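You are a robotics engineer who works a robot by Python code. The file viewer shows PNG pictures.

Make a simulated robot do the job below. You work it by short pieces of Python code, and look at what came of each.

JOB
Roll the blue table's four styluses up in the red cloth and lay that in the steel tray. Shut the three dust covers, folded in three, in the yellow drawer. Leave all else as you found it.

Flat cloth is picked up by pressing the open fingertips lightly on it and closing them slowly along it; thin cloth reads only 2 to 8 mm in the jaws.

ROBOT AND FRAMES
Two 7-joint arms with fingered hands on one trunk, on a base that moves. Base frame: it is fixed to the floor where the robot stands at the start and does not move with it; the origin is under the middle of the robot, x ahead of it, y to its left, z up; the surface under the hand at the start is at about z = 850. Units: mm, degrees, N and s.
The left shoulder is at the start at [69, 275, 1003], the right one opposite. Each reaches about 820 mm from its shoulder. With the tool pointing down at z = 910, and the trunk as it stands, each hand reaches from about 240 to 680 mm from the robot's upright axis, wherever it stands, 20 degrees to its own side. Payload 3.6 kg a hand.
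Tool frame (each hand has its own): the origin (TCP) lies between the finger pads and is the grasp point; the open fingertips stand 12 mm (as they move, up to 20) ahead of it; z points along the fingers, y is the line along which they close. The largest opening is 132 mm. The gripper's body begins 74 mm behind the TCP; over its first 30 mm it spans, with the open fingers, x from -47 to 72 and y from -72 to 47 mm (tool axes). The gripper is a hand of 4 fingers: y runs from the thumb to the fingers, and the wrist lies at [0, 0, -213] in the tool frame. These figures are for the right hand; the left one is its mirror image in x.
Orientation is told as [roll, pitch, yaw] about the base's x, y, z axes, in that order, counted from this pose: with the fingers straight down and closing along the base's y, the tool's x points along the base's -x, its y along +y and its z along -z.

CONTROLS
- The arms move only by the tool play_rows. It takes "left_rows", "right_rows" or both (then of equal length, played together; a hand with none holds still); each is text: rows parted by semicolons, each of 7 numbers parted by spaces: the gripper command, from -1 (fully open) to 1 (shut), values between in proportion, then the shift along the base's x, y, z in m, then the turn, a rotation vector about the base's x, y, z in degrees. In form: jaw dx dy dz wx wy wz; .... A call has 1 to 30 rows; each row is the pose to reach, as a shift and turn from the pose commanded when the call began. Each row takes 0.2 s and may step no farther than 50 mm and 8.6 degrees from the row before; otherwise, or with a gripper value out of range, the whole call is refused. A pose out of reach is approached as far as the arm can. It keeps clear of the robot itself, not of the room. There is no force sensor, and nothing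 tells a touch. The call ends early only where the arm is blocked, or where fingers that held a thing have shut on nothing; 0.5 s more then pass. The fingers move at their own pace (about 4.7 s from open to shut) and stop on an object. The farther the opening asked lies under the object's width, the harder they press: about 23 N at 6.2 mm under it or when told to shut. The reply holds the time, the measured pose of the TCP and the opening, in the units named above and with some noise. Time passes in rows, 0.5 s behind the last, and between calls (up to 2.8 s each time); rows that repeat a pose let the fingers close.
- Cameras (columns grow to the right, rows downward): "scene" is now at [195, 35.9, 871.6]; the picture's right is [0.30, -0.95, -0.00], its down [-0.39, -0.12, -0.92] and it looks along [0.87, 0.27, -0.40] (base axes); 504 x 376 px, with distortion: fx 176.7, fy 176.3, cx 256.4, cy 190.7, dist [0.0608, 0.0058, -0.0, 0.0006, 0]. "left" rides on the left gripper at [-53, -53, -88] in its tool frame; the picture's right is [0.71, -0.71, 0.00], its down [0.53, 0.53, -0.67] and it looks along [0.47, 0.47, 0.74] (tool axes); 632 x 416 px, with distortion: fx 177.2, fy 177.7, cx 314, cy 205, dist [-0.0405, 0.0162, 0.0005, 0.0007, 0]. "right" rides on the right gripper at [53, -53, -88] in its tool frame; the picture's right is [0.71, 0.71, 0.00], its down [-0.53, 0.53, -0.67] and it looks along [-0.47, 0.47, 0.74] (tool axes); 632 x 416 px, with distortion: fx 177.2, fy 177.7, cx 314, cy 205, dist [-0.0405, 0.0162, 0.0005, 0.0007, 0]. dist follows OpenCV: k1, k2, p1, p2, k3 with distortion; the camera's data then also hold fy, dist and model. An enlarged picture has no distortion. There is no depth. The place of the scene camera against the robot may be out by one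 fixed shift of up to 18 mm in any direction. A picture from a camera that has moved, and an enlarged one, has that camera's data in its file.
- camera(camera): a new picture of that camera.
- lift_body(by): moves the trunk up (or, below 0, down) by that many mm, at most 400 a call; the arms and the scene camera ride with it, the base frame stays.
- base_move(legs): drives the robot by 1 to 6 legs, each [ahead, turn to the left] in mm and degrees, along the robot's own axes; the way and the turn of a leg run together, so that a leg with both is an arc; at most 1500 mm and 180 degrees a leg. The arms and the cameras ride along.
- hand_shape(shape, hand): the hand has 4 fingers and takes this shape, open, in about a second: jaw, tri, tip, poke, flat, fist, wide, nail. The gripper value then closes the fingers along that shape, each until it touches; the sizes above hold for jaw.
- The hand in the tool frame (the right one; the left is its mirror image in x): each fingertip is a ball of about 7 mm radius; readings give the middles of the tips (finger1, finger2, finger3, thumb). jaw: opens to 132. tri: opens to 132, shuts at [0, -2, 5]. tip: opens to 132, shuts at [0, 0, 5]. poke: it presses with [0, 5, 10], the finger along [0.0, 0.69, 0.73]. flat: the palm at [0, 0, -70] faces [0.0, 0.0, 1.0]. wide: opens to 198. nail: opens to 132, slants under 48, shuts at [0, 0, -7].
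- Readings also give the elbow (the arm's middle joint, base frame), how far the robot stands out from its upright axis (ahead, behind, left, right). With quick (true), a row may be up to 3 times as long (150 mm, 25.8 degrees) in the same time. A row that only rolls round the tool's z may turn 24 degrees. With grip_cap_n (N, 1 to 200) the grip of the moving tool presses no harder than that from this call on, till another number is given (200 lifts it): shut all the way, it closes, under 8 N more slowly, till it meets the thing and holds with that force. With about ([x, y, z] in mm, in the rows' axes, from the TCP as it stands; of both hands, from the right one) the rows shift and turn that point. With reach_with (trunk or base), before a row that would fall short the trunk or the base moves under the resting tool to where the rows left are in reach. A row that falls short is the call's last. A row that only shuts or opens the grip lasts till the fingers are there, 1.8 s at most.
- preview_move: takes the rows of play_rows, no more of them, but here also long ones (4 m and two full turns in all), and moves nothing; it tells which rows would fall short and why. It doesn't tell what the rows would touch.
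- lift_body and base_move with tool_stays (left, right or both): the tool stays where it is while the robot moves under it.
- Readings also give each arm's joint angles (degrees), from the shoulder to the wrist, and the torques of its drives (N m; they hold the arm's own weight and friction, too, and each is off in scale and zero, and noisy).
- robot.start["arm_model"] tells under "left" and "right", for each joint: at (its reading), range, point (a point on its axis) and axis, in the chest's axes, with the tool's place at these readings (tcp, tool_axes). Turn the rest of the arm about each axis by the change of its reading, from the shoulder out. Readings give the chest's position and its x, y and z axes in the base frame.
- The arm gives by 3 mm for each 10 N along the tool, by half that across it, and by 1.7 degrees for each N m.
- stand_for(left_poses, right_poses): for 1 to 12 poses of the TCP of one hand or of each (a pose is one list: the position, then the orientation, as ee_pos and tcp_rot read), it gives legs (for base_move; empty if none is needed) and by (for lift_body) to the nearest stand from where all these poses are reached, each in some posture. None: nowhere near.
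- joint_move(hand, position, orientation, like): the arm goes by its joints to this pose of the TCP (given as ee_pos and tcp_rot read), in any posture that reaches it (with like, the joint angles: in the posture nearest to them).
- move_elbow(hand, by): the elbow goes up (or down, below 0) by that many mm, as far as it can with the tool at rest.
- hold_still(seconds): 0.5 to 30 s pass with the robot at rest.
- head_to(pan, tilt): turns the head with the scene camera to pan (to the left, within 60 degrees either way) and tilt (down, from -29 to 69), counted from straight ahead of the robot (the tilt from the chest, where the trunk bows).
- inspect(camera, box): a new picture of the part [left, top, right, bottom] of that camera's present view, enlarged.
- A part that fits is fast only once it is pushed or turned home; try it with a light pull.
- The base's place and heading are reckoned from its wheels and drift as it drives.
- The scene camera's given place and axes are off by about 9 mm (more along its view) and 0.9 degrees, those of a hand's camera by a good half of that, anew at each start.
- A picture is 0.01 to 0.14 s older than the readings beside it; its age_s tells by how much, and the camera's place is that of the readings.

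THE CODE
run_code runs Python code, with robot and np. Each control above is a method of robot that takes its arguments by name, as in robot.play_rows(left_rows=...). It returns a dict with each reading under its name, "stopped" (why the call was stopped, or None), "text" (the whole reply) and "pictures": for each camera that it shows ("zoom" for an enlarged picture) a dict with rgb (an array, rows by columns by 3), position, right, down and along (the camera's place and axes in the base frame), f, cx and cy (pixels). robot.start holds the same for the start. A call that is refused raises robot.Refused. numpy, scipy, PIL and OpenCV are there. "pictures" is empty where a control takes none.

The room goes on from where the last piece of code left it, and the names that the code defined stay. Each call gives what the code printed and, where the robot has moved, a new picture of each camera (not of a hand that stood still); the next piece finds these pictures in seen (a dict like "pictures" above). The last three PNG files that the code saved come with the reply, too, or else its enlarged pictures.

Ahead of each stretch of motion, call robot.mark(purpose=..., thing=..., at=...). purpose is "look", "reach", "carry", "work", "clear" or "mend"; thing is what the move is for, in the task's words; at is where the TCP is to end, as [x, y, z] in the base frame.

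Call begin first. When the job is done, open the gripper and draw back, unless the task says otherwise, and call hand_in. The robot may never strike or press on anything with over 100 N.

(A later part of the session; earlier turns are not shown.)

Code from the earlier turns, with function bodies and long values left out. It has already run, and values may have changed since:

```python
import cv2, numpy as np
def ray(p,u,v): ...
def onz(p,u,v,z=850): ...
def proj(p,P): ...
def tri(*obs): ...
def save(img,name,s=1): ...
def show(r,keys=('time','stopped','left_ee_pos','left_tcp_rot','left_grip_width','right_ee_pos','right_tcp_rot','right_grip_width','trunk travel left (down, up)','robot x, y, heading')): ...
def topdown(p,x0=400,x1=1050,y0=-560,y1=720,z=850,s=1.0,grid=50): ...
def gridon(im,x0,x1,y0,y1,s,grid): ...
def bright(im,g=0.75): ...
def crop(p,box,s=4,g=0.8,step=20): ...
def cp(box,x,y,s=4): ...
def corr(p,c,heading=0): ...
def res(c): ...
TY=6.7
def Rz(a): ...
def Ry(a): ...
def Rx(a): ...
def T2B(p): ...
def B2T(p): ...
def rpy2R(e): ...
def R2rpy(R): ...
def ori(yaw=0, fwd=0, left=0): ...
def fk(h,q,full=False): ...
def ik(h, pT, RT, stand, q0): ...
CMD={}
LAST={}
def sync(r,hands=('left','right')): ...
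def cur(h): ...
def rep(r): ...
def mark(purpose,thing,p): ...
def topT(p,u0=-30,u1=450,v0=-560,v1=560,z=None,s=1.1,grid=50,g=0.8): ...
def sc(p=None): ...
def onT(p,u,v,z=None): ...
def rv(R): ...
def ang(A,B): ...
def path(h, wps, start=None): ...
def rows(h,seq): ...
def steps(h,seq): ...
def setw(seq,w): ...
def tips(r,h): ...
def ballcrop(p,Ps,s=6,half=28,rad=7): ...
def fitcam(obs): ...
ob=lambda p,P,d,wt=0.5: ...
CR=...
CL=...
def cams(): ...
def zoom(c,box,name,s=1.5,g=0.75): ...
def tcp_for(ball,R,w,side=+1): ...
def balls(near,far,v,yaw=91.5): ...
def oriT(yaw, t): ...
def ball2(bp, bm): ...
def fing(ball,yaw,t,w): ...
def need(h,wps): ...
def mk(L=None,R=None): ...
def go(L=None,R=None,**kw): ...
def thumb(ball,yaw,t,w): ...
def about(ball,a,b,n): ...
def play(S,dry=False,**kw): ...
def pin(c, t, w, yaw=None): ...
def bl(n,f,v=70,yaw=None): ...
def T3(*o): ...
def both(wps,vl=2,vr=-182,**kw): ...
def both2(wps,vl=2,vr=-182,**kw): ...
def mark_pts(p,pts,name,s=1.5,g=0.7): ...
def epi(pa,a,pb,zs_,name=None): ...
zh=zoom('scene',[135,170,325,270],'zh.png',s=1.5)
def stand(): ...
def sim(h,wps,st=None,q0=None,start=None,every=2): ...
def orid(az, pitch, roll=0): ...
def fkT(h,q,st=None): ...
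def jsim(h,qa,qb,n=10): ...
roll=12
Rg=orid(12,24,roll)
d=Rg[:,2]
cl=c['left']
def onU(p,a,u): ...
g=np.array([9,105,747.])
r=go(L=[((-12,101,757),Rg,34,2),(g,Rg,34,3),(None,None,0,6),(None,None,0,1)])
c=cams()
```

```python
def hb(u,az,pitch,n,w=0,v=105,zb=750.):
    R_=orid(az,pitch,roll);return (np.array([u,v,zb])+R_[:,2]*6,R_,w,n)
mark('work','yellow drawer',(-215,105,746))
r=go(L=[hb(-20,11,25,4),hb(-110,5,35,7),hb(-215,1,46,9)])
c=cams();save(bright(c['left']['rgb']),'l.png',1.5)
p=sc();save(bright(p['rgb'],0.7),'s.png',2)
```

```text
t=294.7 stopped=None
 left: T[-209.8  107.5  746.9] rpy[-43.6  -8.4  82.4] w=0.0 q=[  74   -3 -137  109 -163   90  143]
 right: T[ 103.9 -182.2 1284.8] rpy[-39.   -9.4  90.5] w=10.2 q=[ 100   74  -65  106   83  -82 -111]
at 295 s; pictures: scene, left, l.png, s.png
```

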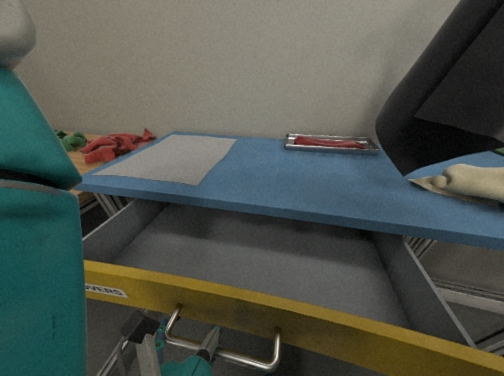

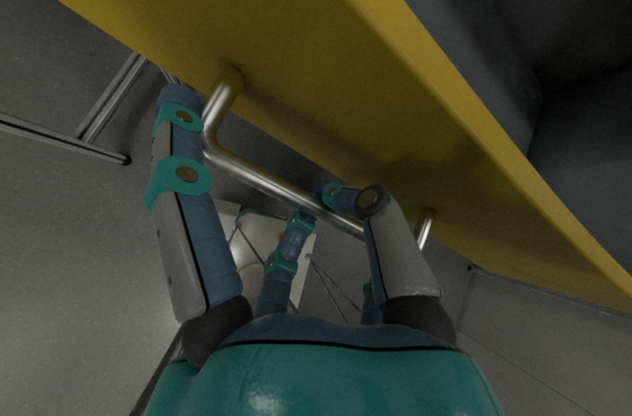

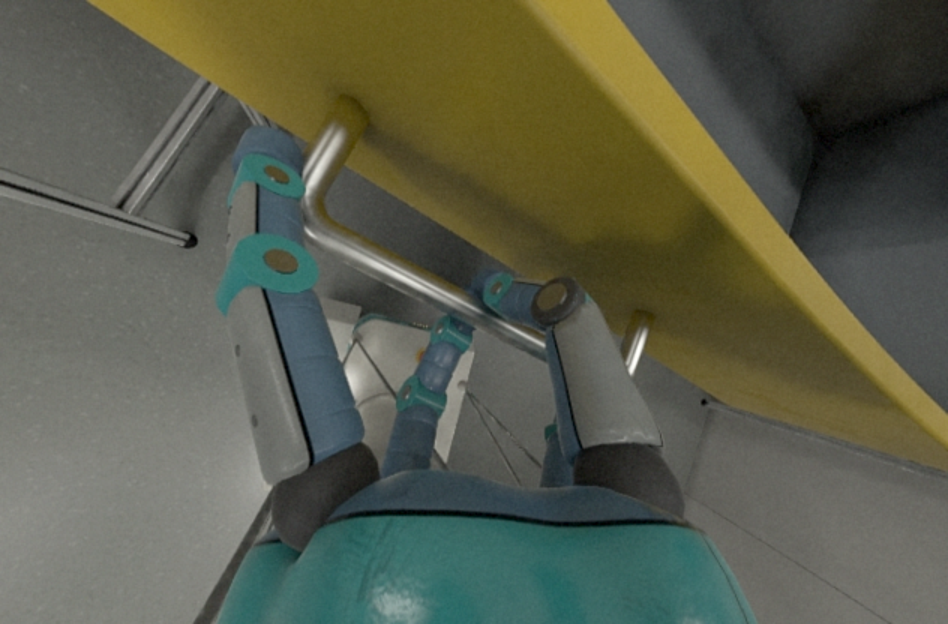

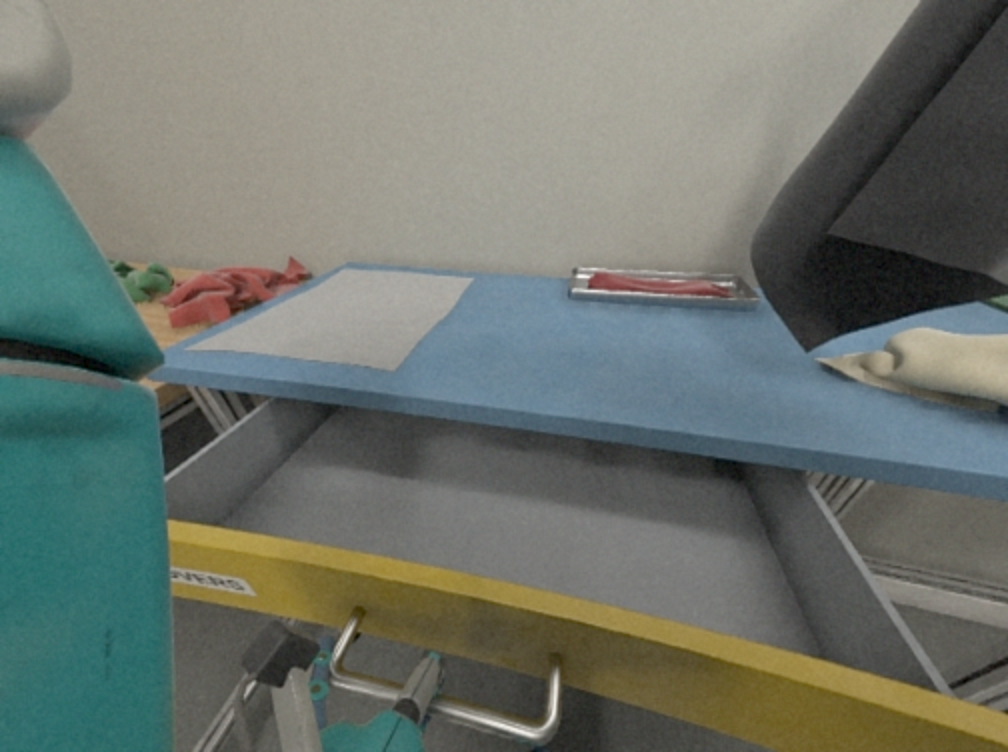

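```python
cl=c['left']
def onV(p,a,v,s=1.5):
    o=B2T(p['position']);d=Rz(-TY)@ray(p,a[0]/s,a[1]/s);return o+d*(v-o[1])/d[1]
def onU(p,a,u,s=1.5):
    o=B2T(p['position']);d=Rz(-TY)@ray(p,a[0]/s,a[1]/s);return o+d*(u-o[0])/d[0]
print('cam',B2T(cl['position']),B2T(p['position']))
print('back corner',onV(cl,(815,135),385),onV(cl,(815,135),375))
for zz in(810,815,820):
    print(zz,'front top outer',onT(p,500/2,607/2,zz),'inner',onT(p,500/2,581/2,zz),'right wall',onT(p,808/2,487/2,zz),onT(p,940/2,690/2,zz),'left wall',onT(p,275/2,400/2,zz))
print('front outer by u',onU(p,(500,607),-173,2))
for zz in(712,720,728):
    print(zz,'floor right',onT(p,745/2,480/2,zz),onT(p,820/2,655/2,zz),'left',onT(p,335/2,410/2,zz),onT(p,220/2,522/2,zz))
print('front top, hand cam',onU(cl,(525,5),-173),onU(cl,(800,310),-173))
```

```text
cam [-225.6  148.2  854.2] [-278.5   29.4 1078.9]
back corner [-478.8  385.   946.1] [-468.1  375.   942.3]
810 front top outer [-165.6   59.2  810. ] inner [-149.3   62.8  810. ] right wall [ -11.  -192.6  810. ] [-150.3 -190.4  810. ] left wall [ 11.1 377.1 810. ]
815 front top outer [-167.7   58.6  815. ] inner [-151.7   62.2  815. ] right wall [ -15.9 -188.5  815. ] [-152.7 -186.3  815. ] left wall [  5.7 370.6 815. ]
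820 front top outer [-169.8   58.1  820. ] inner [-154.1   61.6  820. ] right wall [ -20.9 -184.4  820. ] [-155.1 -182.2  820. ] left wall [  0.3 364.2 820. ]
front outer by u [-173.    57.2  827.6]
712 floor right [  82.  -204.2  712. ] [-101.8 -197.4  712. ] left [110.2 393.9 712. ] [-91.2 398.5 712. ]
720 floor right [  74.1 -199.1  720. ] [-105.7 -192.4  720. ] left [101.7 386.  720. ] [-95.3 390.5 720. ]
728 floor right [  66.3 -194.1  728. ] [-109.5 -187.5  728. ] left [ 93.3 378.  728. ] [-99.4 382.4 728. ]
front top, hand cam [-173.   146.6  817.2] [-173.    30.5  817.1]
at 295 s; pictures: none, as the robot has not moved
```

```python
print('back corner',onV(cl,(815,135),-190),onV(cl,(815,135),-185))
mark('work','yellow drawer',(-262,105,746))
r=go(L=[hb(-268,3,51,7)])
c=cams();save(bright(c['left']['rgb']),'l.png',1.5)
p=sc();save(bright(p['rgb'],0.7),'s.png',2)
```

```text
back corner [ 136.1 -190.   722.7] [ 130.8 -185.   724.7]
t=296.4 stopped=None
 left: T[-263.4  107.4  746.6] rpy[-38.7  -8.1  83.4] w=0.0 q=[  70   -5 -137  113 -160   94  145]
 right: T[ 104.  -182.2 1284.8] rpy[-39.   -9.4  90.5] w=10.2 q=[ 100   74  -65  106   83  -82 -111]
at 296 s; pictures: scene, left, l.png, s.png
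```

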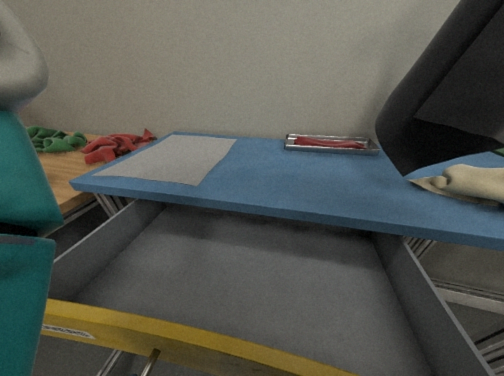

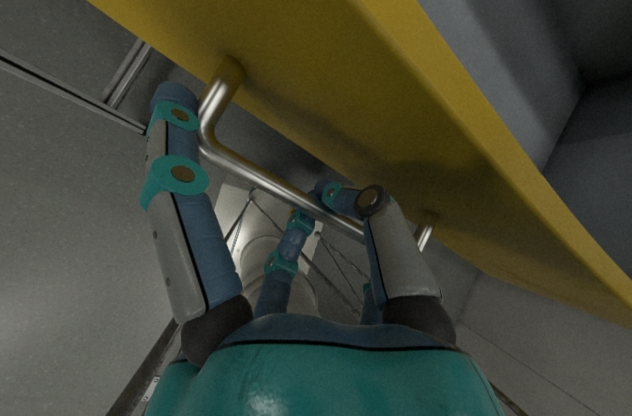

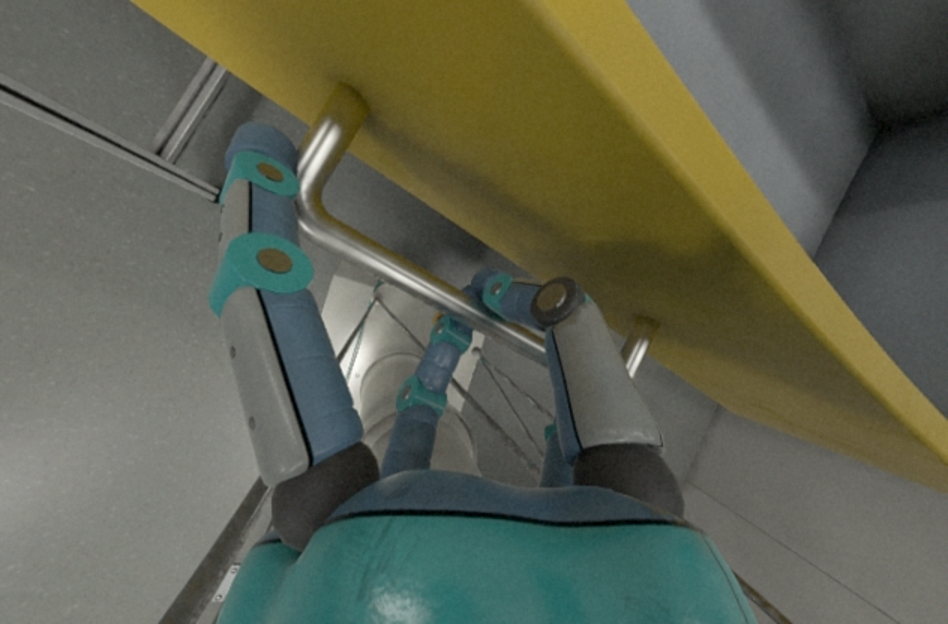

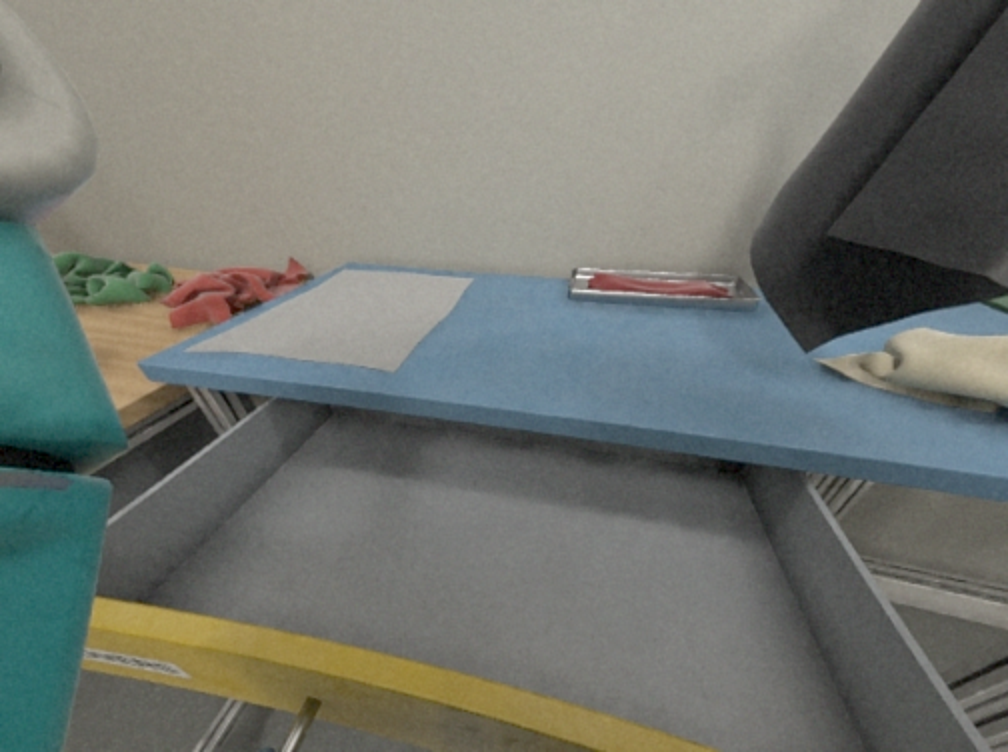

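```python
robot.mark(purpose='look',thing='dark dust cover',at=[round(float(x),1) for x in CMD['left'][0]])
r=robot.head_to(pan=-32,tilt=5);LAST.update(r)
p=sc();save(bright(p['rgb'],0.55),'s.png',2)
c=cams()
zr=corr(zoom('right',[290,110,480,260],'zr.png',s=1.5,g=0.55),CR)
zs=zoom('scene',[150,100,360,300],'zs.png',s=1.5,g=0.5)
```

```text
at 298 s; pictures: scene, s.png, zr.png, zs.png
```

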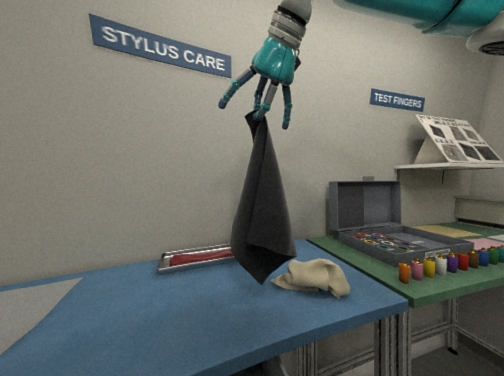

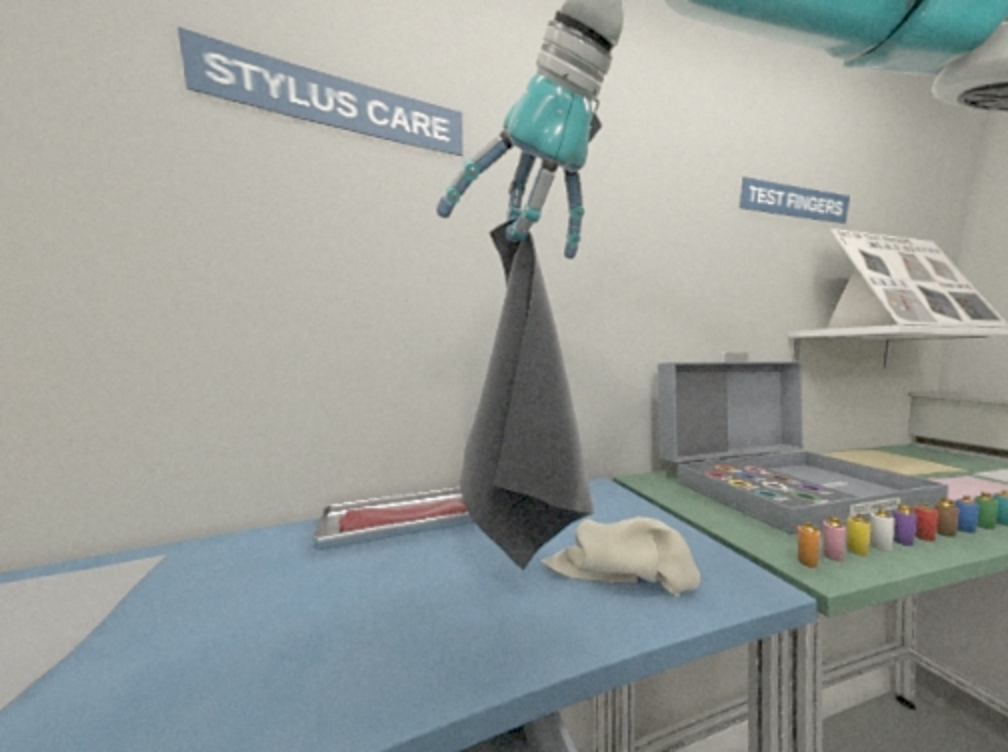

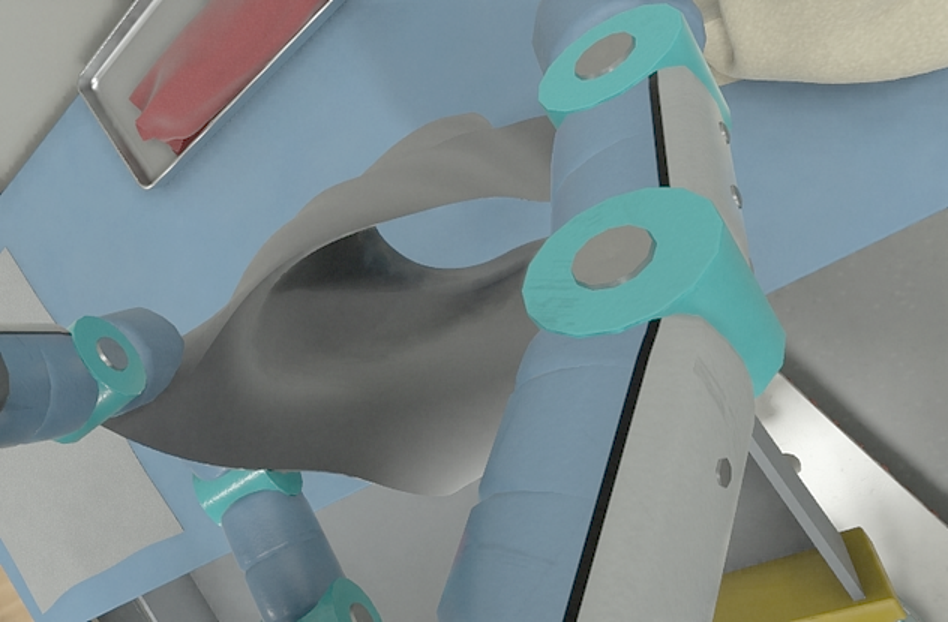

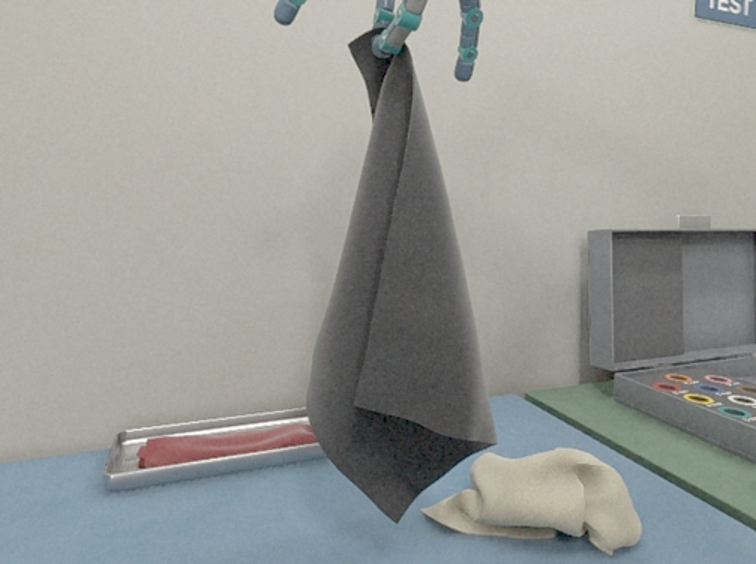

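```python
for u in (20,40,60,80,100): print(u,onU(zs,(354,406),u),onU(zs,(397,522),u),onU(zs,(496,443),u),onU(zs,(308,410),u))
print(onU(zs,(381,47),104),onU(zs,(348,45),104))
st=stand();qL=np.array(LAST['left_joint angles'])
for az in(-40,-60,-80):
  for pitch in(10,30):
    for ro in(90,-90):
        R_=orid(az,pitch,ro);q,e,a=ik('left',(55,-185,1025),R_,st,np.array([85,25,-80,70,-110,50,60.]))
        print(az,pitch,ro,'thumb',np.round(-R_[:,1],1),'cam',np.round(R_@[-53,-53,-88]),np.round(q).astype(int),round(e,1))
```

```text
20 [  20.  -140.1 1028.1] [  20.  -170.9  944.6] [  20.  -246.8  987.1] [  20.  -110.7 1029.4]
40 [  40.  -146.7 1019.9] [  40.  -179.5  930.7] [  40.  -260.7  976.1] [  40.  -115.3 1021.3]
60 [  60.  -153.3 1011.7] [  60.  -188.2  916.9] [  60.  -274.5  965.2] [  60.  -119.9 1013.2]
80 [  80.  -159.9 1003.6] [  80.  -196.9  903.1] [  80.  -288.3  954.3] [  80.  -124.5 1005.1]
100 [ 100.  -166.5  995.4] [ 100.  -205.6  889.3] [ 100.  -302.1  943.3] [ 100.  -129.1  997. ]
[ 104.  -187.7 1278.1] [ 104.  -160.9 1276.2]
-40 10 90 thumb [-0.6 -0.8 -0. ] cam [-93.   9.  67.] [  39  -20  -35   67 -161   24  -98] 16.5
-40 10 -90 thumb [0.6 0.8 0. ] cam [-39. 102. -37.] [  39  -20  -35   67 -161   24   82] 16.5
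-40 30 90 thumb [-0.6 -0.8 -0. ] cam [-72.  -9.  90.] [ 107   -6 -109   67 -150   28   15] 0.0
-40 30 -90 thumb [0.6 0.8 0. ] cam [-45. 107.  -2.] [  68   -9  -61   67 -160   48  133] 0.0
-60 10 90 thumb [-0.9 -0.5 -0. ] cam [-85.  41.  67.] [  67    0  -72   63 -161    6  -45] 0.0
-60 10 -90 thumb [0.9 0.5 0. ] cam [ -2. 110. -37.] [  56   -6  -55   63 -124   15   77] 0.0
-60 30 90 thumb [-0.9 -0.5 -0. ] cam [-71.  17.  90.] [ 103   -1 -109   62 -160    3   10] 0.0
-60 30 -90 thumb [0.9 0.5 0. ] cam [ -5. 115.  -2.] [  73   -3  -64   62 -122   32   98] 0.0
-80 10 90 thumb [-1.  -0.2 -0. ] cam [-66.  67.  67.] [  82   -4  -94   39 -160  -32  -24] 0.0
-80 10 -90 thumb [1.  0.2 0. ] cam [ 36. 104. -37.] [ 63 -13 -37  38 -72  42  10] 0.0
-80 30 90 thumb [-1.  -0.2 -0. ] cam [-61.  40.  90.] [  99   -6 -114   40 -161  -30    2] 0.0
-80 30 -90 thumb [1.  0.2 0. ] cam [ 34. 110.  -2.] [ 77  -8 -57  40 -75  42  38] 0.0
at 298 s; pictures: none, as the robot has not moved
```

```python
p0,R0_,_w=cur('left');d=R0_[:,2]
Q=np.array([60,-153,1012.])
Rq=orid(-62,22,-90)
Lw=[(p0,R0_,24,4),(p0-d*32,R0_,26,3),((-262,125,860),orid(0,58,5),30,4),((-150,90,970),orid(-25,50,-38),36,6),(Q-Rq[:,2]*110+[0,0,5],Rq,40,7)]
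if go(L=Lw,dry=True):
    mark('clear','yellow drawer handle',Lw[1][0])
    S=mk(Lw,None)['left']
    r=play({'left':S[:7]})
    mark('reach','dark dust cover, second corner',Q)
    r=play({'left':S[7:]})
    c=cams();save(bright(c['left']['rgb'],0.6),'l.png',1.5)
    zs=zoom('scene',[150,150,330,310],'zs.png',s=1.5,g=0.5)
```

```text
preview: left hand would fall short: row 10, 11, 12, 13, 14, 15, 16, 17, 18, 19, 20, 21, 22, 23, 24, 25 (row 10: the arm would meet the robot's body; short by 17.0 mm and 2.0 degrees; another posture of the arm reaches the last pose; with reach_with the robot looks for a place from which the rows are in reach)
at 298 s; pictures: scene
```

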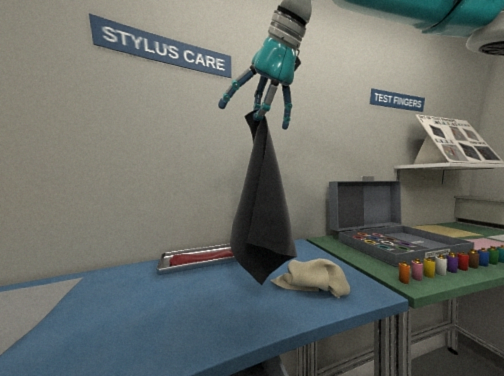

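```python
cands={
'a':[(p0-d*30+[0,15,0],orid(5,56,12),26,3),((-262,190,860),orid(5,66,5),30,4),((-130,160,950),orid(-15,60,-30),36,6)],
'b':[(p0-d*30+[0,10,0],orid(3,58,12),26,3),((-255,150,850),orid(0,75,5),30,4),((-110,120,920),orid(-20,70,-30),36,6)],
'c':[(p0-d*30+[0,15,0],orid(5,55,12),26,3),((-262,200,850),orid(10,55,0),30,4),((-100,200,930),orid(-10,50,-35),36,6)]}
for k,v in cands.items():
    Lw=[(p0,R0_,24,4)]+v+[(Q-Rq[:,2]*110+[0,0,5],Rq,40,7)]
    print(k,go(L=Lw,dry=True))
```

```text
preview: left hand would fall short: row 10, 11, 12, 13, 14, 15, 16, 17, 18, 19, 20, 21, 22, 23, 24, 25, 26, 27 (row 10: the arm would meet the robot's body; short by 26.0 mm and 2.0 degrees; another posture of the arm reaches the last pose; with reach_with the robot looks for a place from which the rows are in reach)
a False
preview: every row is in reach
b True
preview: left hand would fall short: row 10, 11, 12, 13, 14, 15, 16, 17, 18, 19, 20, 21, 22, 23, 24, 25, 26 (row 10: the arm would meet the robot's body; short by 7.0 mm and 1.0 degrees; another posture of the arm reaches the last pose; with reach_with the robot looks for a place from which the rows are in reach)
c False
at 298 s; pictures: scene
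```

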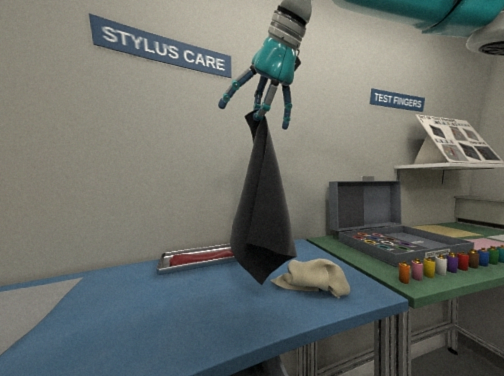

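```python
Lw=[(p0,R0_,24,4),(p0-d*30+[0,10,0],orid(3,58,12),26,3),((-258,150,856),orid(0,76,5),30,4),((-110,120,925),orid(-20,70,-30),36,6),(Q-Rq[:,2]*110+[0,0,5],Rq,40,7)]
if go(L=Lw,dry=True):
    mark('clear','yellow drawer handle',Lw[1][0])
    S=mk(Lw,None)['left']
    r=play({'left':S[:7]})
    mark('reach','dark dust cover, second corner',Q)
    r=play({'left':S[7:]})
    c=cams();save(bright(c['left']['rgb'],0.6),'l.png',1.5)
    zs=zoom('scene',[150,150,330,310],'zs.png',s=1.5,g=0.5)
```

```text
preview: every row is in reach
t=300.2 stopped=None
 left: T[-283.8  114.4  768.5] rpy[-31.4  -6.3  82.8] w=25.9 q=[  74   -1 -133  122 -156   91  145]
 right: T[ 103.7 -182.3 1284.9] rpy[-39.   -9.4  90.5] w=10.2 q=[ 100   74  -65  106   83  -82 -111]
t=304.7 stopped=None
 left: T[  12.3  -63.  1057.8] rpy[  0.2  68.  118.4] w=39.0 q=[  77   28  -79   98 -141   19  134]
 right: T[ 103.8 -182.4 1284.8] rpy[-39.   -9.4  90.5] w=10.2 q=[ 100   74  -65  106   83  -82 -111]
at 305 s; pictures: scene, left, l.png, zs.png
```

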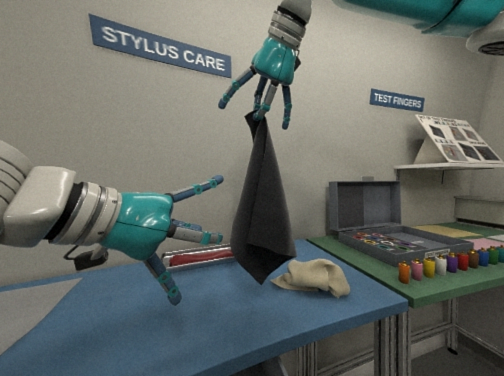

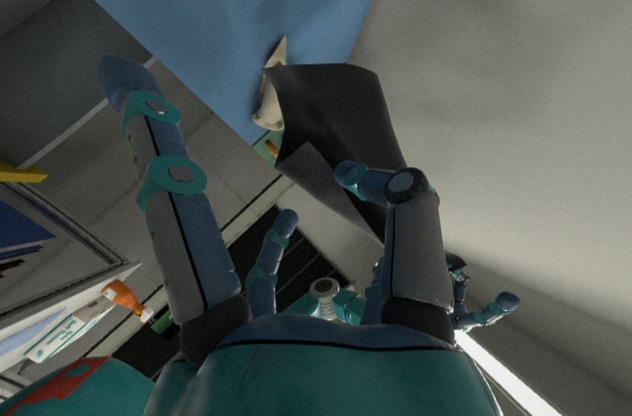

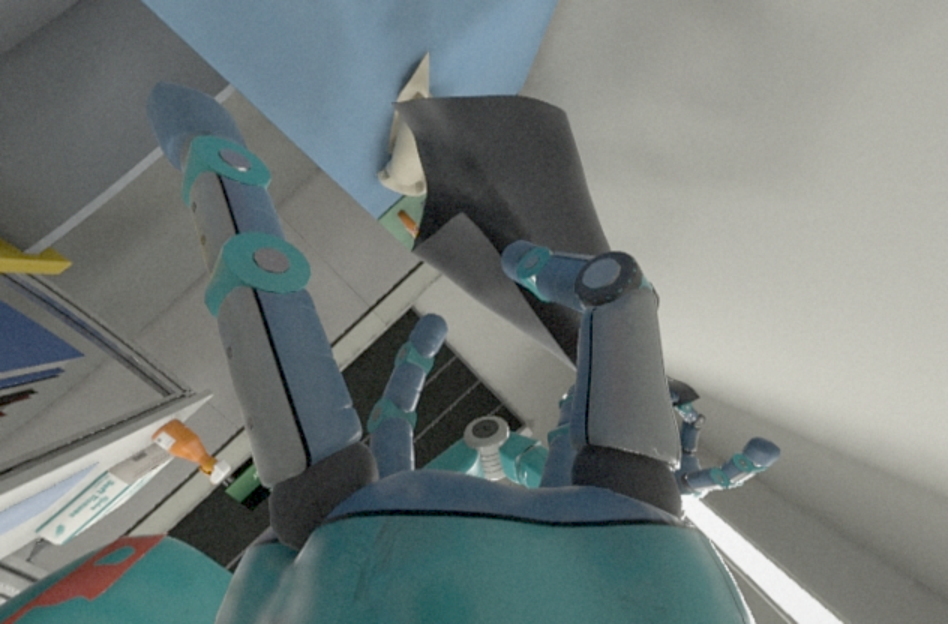

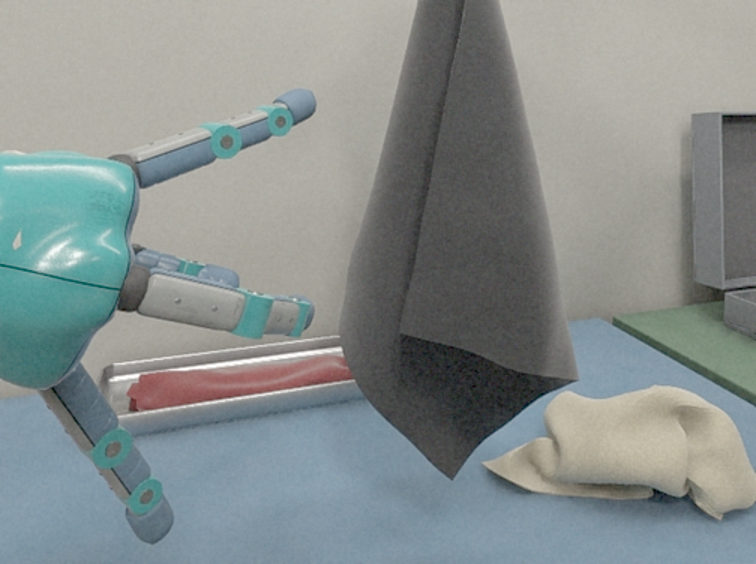

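```python
cl=c['left']
print('Q',T3((zs,399,333),(cl,463,213)))
print('bottom',T3((zs,452,480),(cl,398,103)))
print('right fold',T3((zs,578,380),(cl,412,249)))
print('left fold',T3((zs,350,385),(cl,555,105)))
def match(pa,a,pb,poly):
    # point a in picture pa against the polyline poly in picture pb
    best=None
    for i in range(len(poly)-1):
        for s in np.linspace(0,1,40):
            b=np.array(poly[i])*(1-s)+np.array(poly[i+1])*s
            X,e=tri((pa,a[0]/1.5,a[1]/1.5),(pb,b[0]/1.5,b[1]/1.5))
            if best is None or max(e)<best[1]: best=(B2T(X),max(e),b)
    return np.round(best[0],1),round(best[1],1)
for a in [(408,290),(418,230),(430,170),(440,120)]: print('edge',match(zs,a,cl,[(463,213),(500,255),(540,315),(577,367)]))
print('low edge',match(zs,(440,343),cl,[(463,213),(440,230),(412,249)]))
print('tips',[B2T(x) for x in tips(r,'left')])
print('finger tip by scene',onU(zs,(298,318),B2T(tips(r,'left')[1])[0]))
```

```text
Q (array([  51.8, -150.5, 1016.3]), 1.2)
bottom (array([  78.4, -195.9,  905.4]), 2.1)
right fold (array([   3.6, -236. ,  997.9]), 2.3)
left fold (array([ 127.4, -133.7,  982.8]), 27.5)
edge (array([  54. , -156.5, 1038.2]), 0.0)
edge (array([  54.7, -162.4, 1071.6]), 0.2)
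edge (array([  52.6, -168.5, 1105.5]), 0.3)
edge (array([  50.9, -173.3, 1133.8]), 0.0)
low edge (array([  34.2, -168.2, 1013.5]), 0.0)
tips [array([ -8.7, -24.8, 972.8]), array([  -9.2,  -80.6, 1055.6]), array([  26.5,  -89.2, 1144.8]), array([  37.2,  -55.5, 1056.4])]
finger tip by scene [  -9.2  -85.2 1052.4]
at 305 s; pictures: none, as the robot has not moved
```

```python
cq=np.array([42.,-163,1032])
for ro in(-80,-100):
    R_=orid(-88,6,ro);print(ro,np.round(R_@[96,0,-9]),np.round(R_@[-96,0,-9]))
Rq=orid(-88,6,-90)
ro=-100 if (orid(-88,6,-100)@[96,0,-9])[0]*np.sign((orid(-88,6,-100)@[96,0,-9])[2])<0 else -80
Rq=orid(-88,6,ro);pq=cq-Rq[:,2]*5
Lw=[(pq-Rq[:,2]*45+[-3,0,2],orid(-84,9,ro),40,5),(pq,Rq,40,5)]
if go(L=Lw,dry=True):
    r=go(L=Lw)
    zl=corr(zoom('left',[230,110,400,290],'zl.png',s=1.5,g=0.5),CL)
    zs=zoom('scene',[190,170,320,290],'zs.png',s=1.5,g=0.5)
```

```text
-80 [-17.  -2.  95.] [ 16.  19. -93.]
-100 [17. -0. 95.] [-17.  18. -93.]
preview: every row is in reach
t=307.0 stopped=None
 left: T[  41.6 -158.5 1031.9] rpy[-60.2  78.4  31.2] w=39.0 q=[  87   -2 -109   38 -138  -48  137]
 right: T[ 103.7 -182.9 1284.4] rpy[-39.   -9.4  90.5] w=10.2 q=[ 100   74  -65  106   83  -82 -111]
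at 307 s; pictures: scene, left, zl.png, zs.png
```

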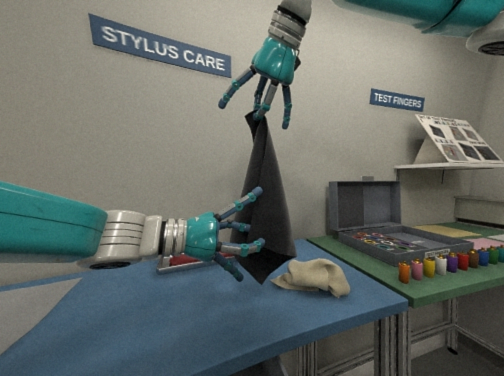

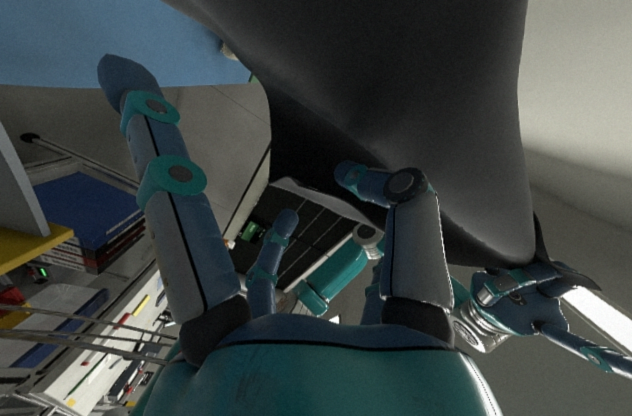

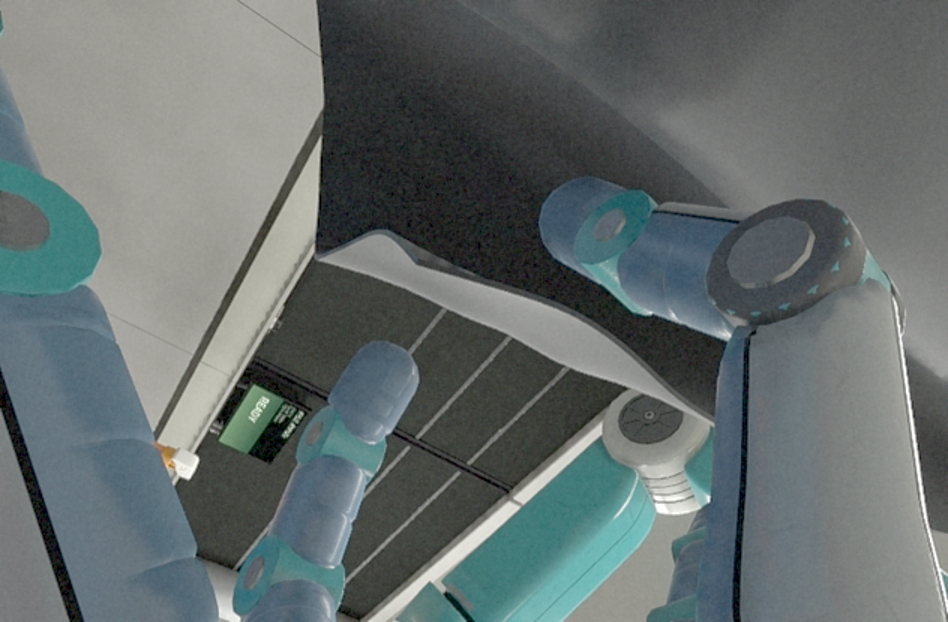

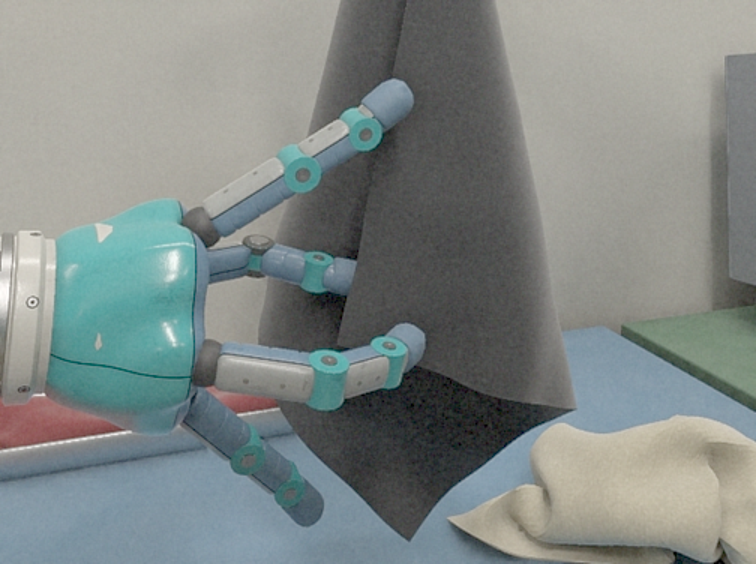

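```python
r=go(L=[(None,None,0,8),(None,None,0,1)])
zs=zoom('scene',[190,170,320,290],'zs.png',s=1.5,g=0.5)
pL,RL,_w=cur('left');pR,RR,_w=cur('right');print(np.linalg.norm(pL-pR))
VC=55
def spread(fw=22):
    Lw=[((15,-45,1052),orid(-80,32,-88),0,6),((-35,85,1095),ori(92,15,-32),0,6),((-90,VC+124,1130),ori(90,fw,-6),0,7)]
    Rw=[((70,-150,1262),ori(35,32),0,6),((-5,-110,1205),ori(-30,26),0,6),((-90,VC-124,1130),ori(-90,fw,6),0,7)]
    return Lw,Rw
Lw,Rw=spread()
S=mk(Lw,Rw);print([round(float(np.linalg.norm(a[0]-b[0]))) for a,b in zip(S['left'],S['right'])])
print(play(S,dry=True))
```

```text
t=311.5 stopped=None
 left: T[  41.5 -158.1 1031.9] rpy[-60.2  78.5  31.3] w=6.4 q=[  87   -2 -109   38 -138  -48  137]
 right: T[ 103.6 -182.5 1284.5] rpy[-39.   -9.4  90.5] w=10.2 q=[ 100   74  -65  106   83  -82 -111]
260.5852897453915
[258, 256, 254, 251, 249, 247, 245, 243, 241, 239, 237, 235, 232, 230, 228, 227, 226, 226, 226, 226, 226, 227, 228, 230, 233, 236, 240, 243, 246, 248]
preview: left hand would fall short: row 25, 26, 27, 28, 29, 30 (row 25: joint 3, 5, 7 at its end (1 is at the shoulder); short by 10.0 mm and 3.0 degrees; another posture of the arm reaches the last pose; with reach_with the robot looks for a place from which the rows are in reach)
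False
at 312 s; pictures: scene, left, zs.png
```

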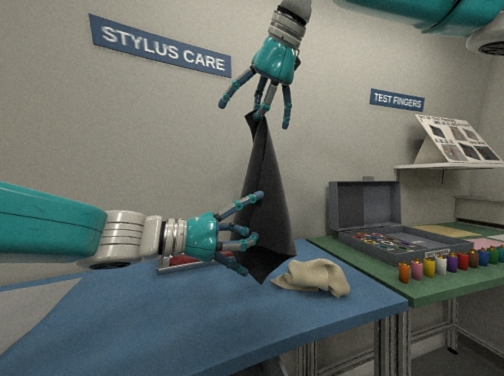

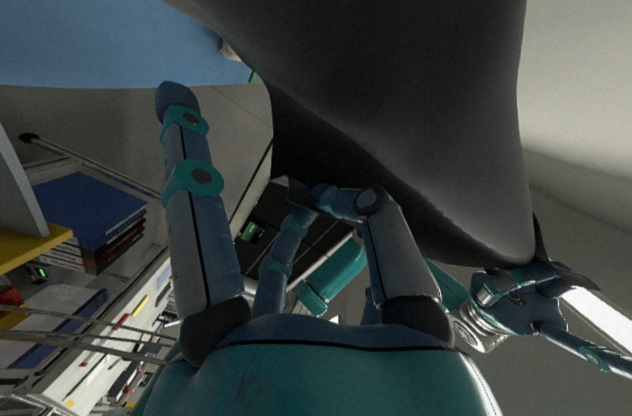

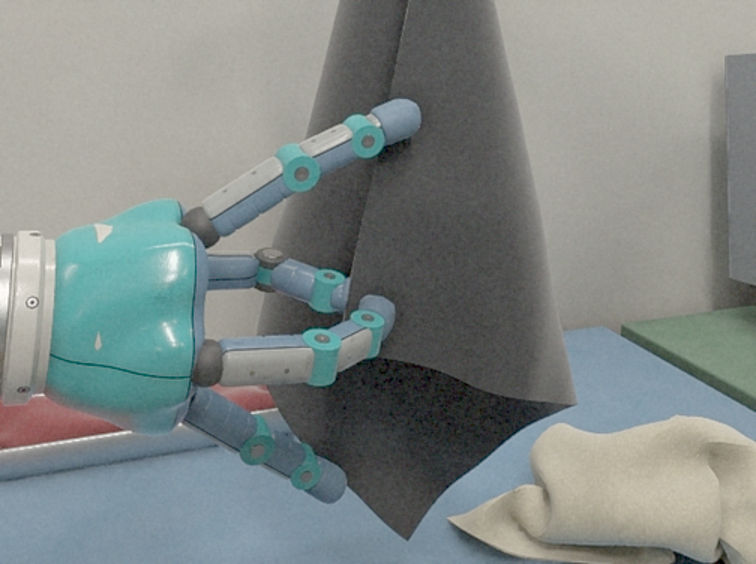

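```python
def spread(fw=22,k=0):
    Lw=[((28,-105,1040),orid(-80,11,-82),0,4),((10,-55,1058),orid(-62,25,-84),0,4),((-35,70,1095),ori(88,22,-30),0,6),((-90,VC+124,1130),ori(78,fw,-4),0,7)]
    Rw=[((92,-172,1277),ori(62,36),0,4),((72,-155,1258),ori(30,32),0,4),((0,-115,1205),ori(-25,26),0,6),((-90,VC-124,1130),ori(-78,fw,4),0,7)]
    return Lw,Rw
Lw,Rw=spread()
S=mk(Lw,Rw);print([round(float(np.linalg.norm(a[0]-b[0]))) for a,b in zip(S['left'],S['right'])])
print(play(S,dry=True))
sim('left',Lw)
```

```text
[259, 258, 256, 254, 252, 249, 245, 240, 236, 232, 228, 225, 222, 219, 218, 217, 217, 217, 218, 219, 221, 223, 227, 231, 236, 241, 245, 248]
preview: every row is in reach
True
[  36. -135. 1035.] [  88    6 -107   54 -136  -39  132] 0.0 0.0
[  28. -105. 1040.] [  88   16 -103   70 -132  -27  126] 0.0 0.0
[  20.  -81. 1048.] [  86   24  -95   85 -130   -7  121] 0.0 0.0
[  10.  -55. 1058.] [  80   29  -83   98 -136   19  127] 0.0 0.0
[  -3.  -17. 1070.] [  99   35  -99  103 -121   13  119] 0.0 0.0
[ -19.   29. 1083.] [ 111   40 -108  107  -89   15   85] 0.0 0.0
[ -35.   70. 1095.] [ 114   45 -106  112  -82   26   70] 0.0 0.0
[ -53.  108. 1107.] [ 120   49 -109  116  -82   34   70] 0.0 0.0
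[ -72.  145. 1119.] [ 126   52 -111  121  -82   42   69] 0.0 0.0
[ -86.  172. 1128.] [ 130   54 -113  125  -82   47   69] 0.0 0.0
at 312 s; pictures: scene
```

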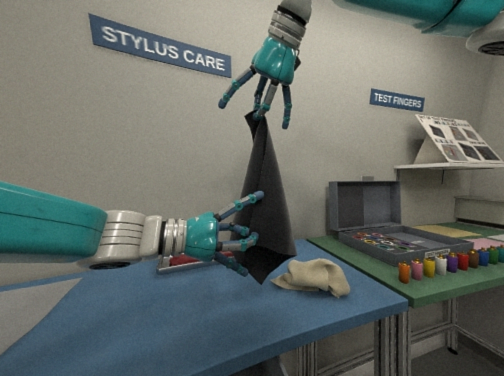

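```python
mark('work','dark dust cover',(-90,VC,1130))
r=play(S)
r=robot.head_to(pan=-5,tilt=30);LAST.update(r)
p=sc();save(bright(p['rgb'],0.55),'s.png',2)
c=cams();save(bright(c['left']['rgb'],0.6),'l.png',1.5);save(bright(c['right']['rgb'],0.6),'r.png',1.5)
```

```text
t=317.6 stopped=None
 left: T[ -90.2  179.2 1129.9] rpy[-22.2  -0.7  77.5] w=6.4 q=[ 127   56 -107  126  -84   54   69]
 right: T[ -90.8  -69.  1130.5] rpy[ 21.9  -0.7 -77.6] w=9.6 q=[ 96  53 -67 133  87 -92  98]
at 319 s; pictures: scene, right, left, s.png, l.png, r.png
```

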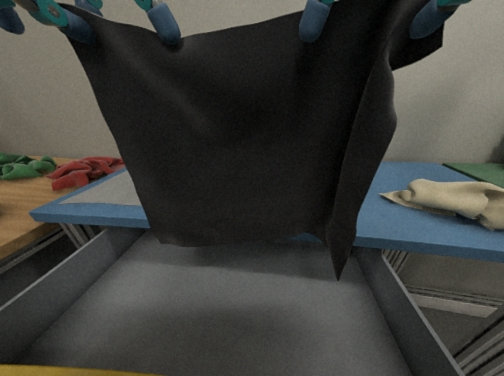

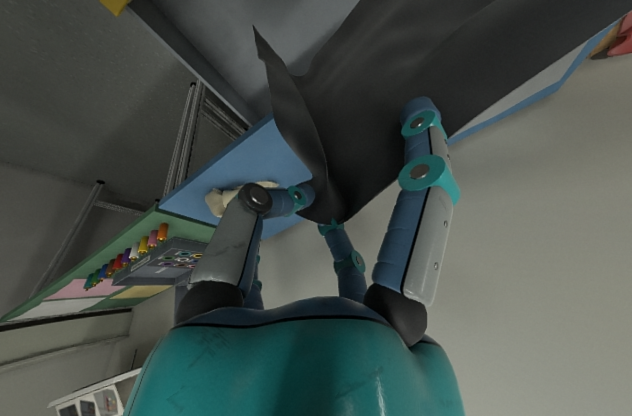

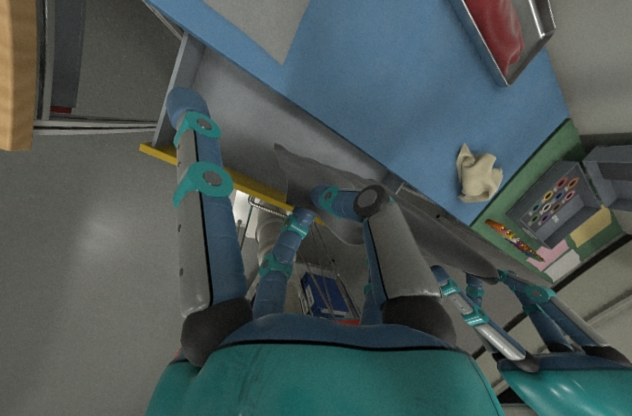

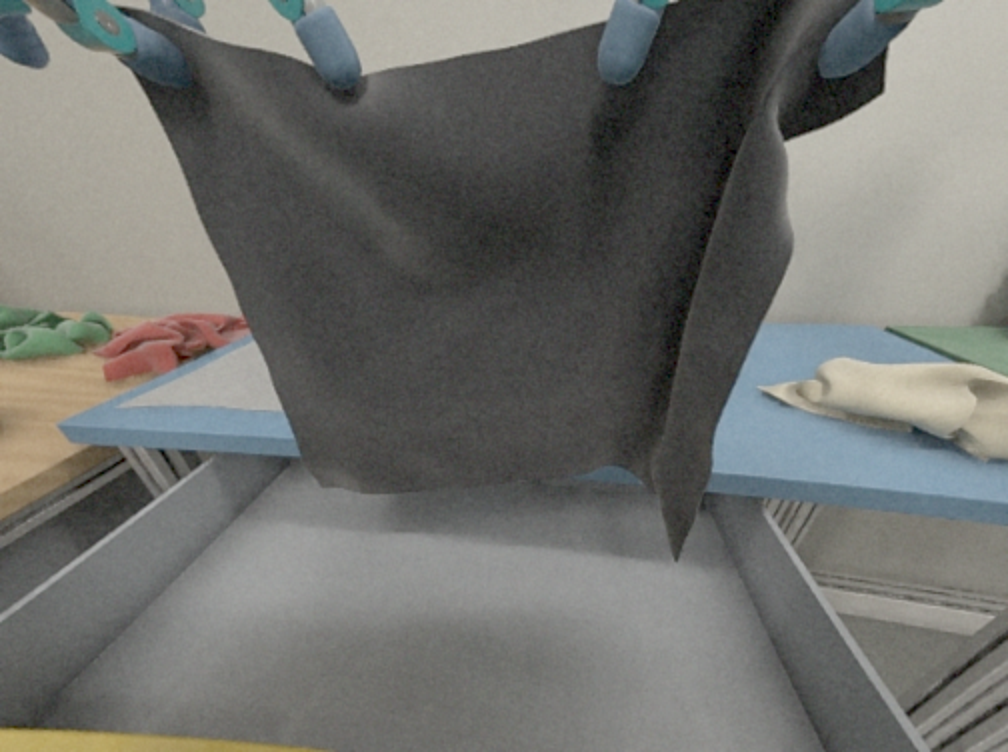

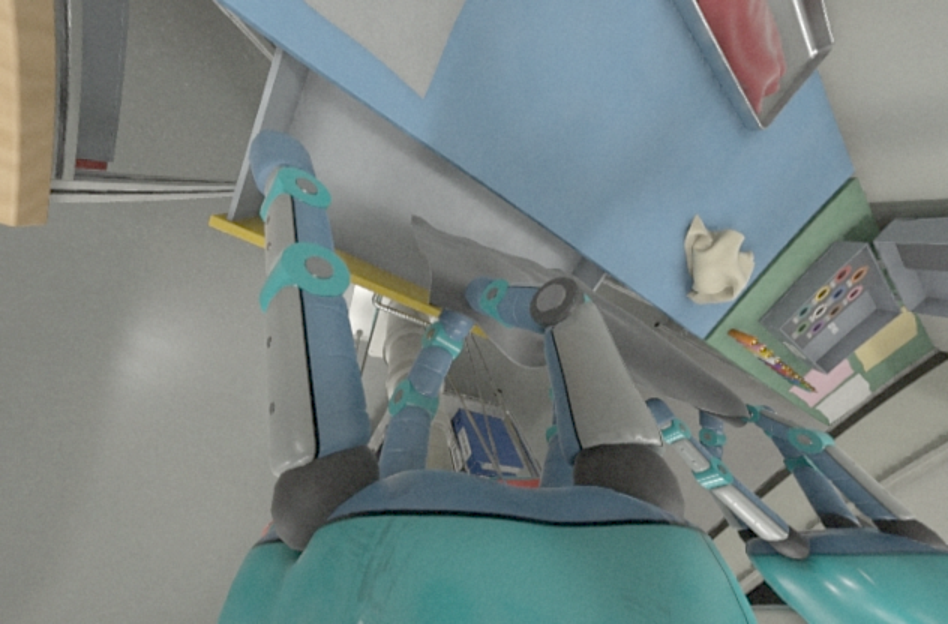

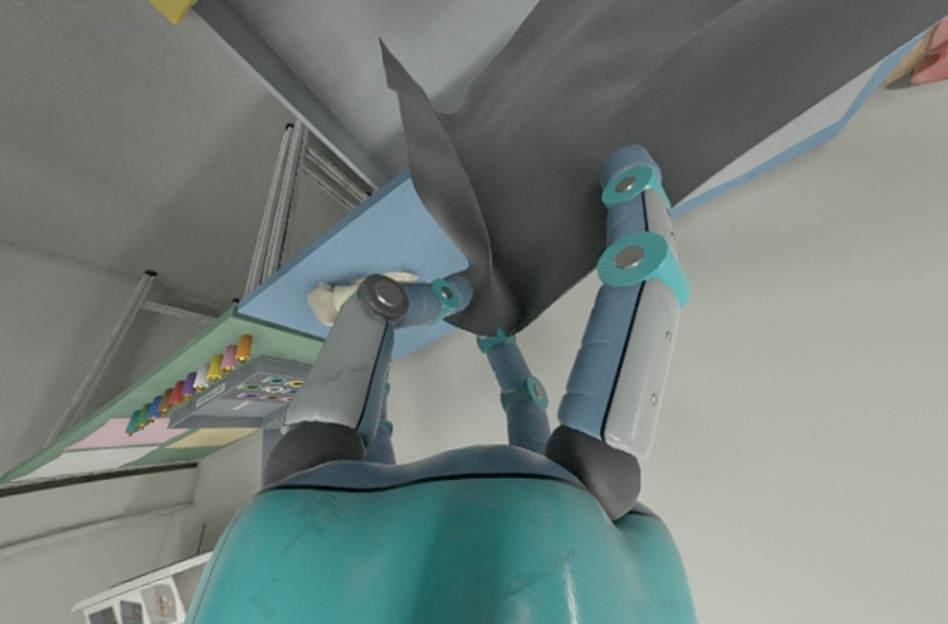

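```python
print('BL',T3((p,320*.75,486*.75),(c['left'],412,216)),'BR',T3((p,677*.75,562*.75),(c['right'],380,38)))
print('TL',onU(p,(125,60),-90,2),'TR',onU(p,(885,92),-88,2),'top mid',onU(p,(490,55),-85,2),'bottom mid',onU(p,(490,484),-85,2))
Lw=[((-100,VC+127,1060),ori(78,12,-4),0,8)]
Rw=[((-100,VC-129,1060),ori(-78,12,-28),0,8)]
print(go(L=Lw,R=Rw,dry=True))
```

```text
BL (array([-84.6, 190.8, 877. ]), 1.3) BR (array([-131.6,  -59.6,  895.4]), 3.6)
TL [ -90.   193.3 1123. ] TR [ -88.   -95.7 1111.3] top mid [ -85.    47.4 1129. ] bottom mid [-85.   54.5 893.2]
preview: every row is in reach
True
at 319 s; pictures: scene
```

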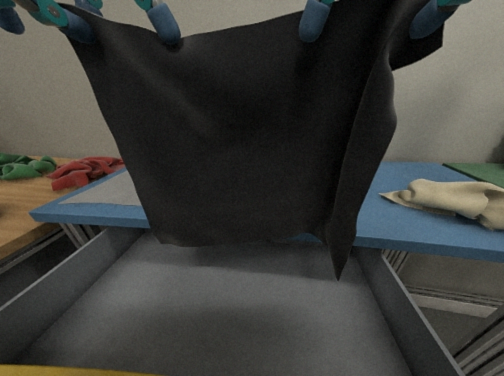

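```python
r=go(L=Lw,R=Rw)
p=sc();save(bright(p['rgb'],0.55),'s.png',2)
c=cams();save(bright(c['left']['rgb'],0.6),'l.png',1.5);save(bright(c['right']['rgb'],0.6),'r.png',1.5)
```

```text
t=321.0 stopped=None
 left: T[-100.2  181.4 1059.7] rpy[-12.9   1.4  77.6] w=6.1 q=[ 119   51 -110  123  -82   51   67]
 right: T[-101.2  -73.7 1061.3] rpy[  7.  -29.5 -82.7] w=9.3 q=[107  32 -92 113 101 -99  99]
at 322 s; pictures: scene, right, left, s.png, l.png, r.png
```

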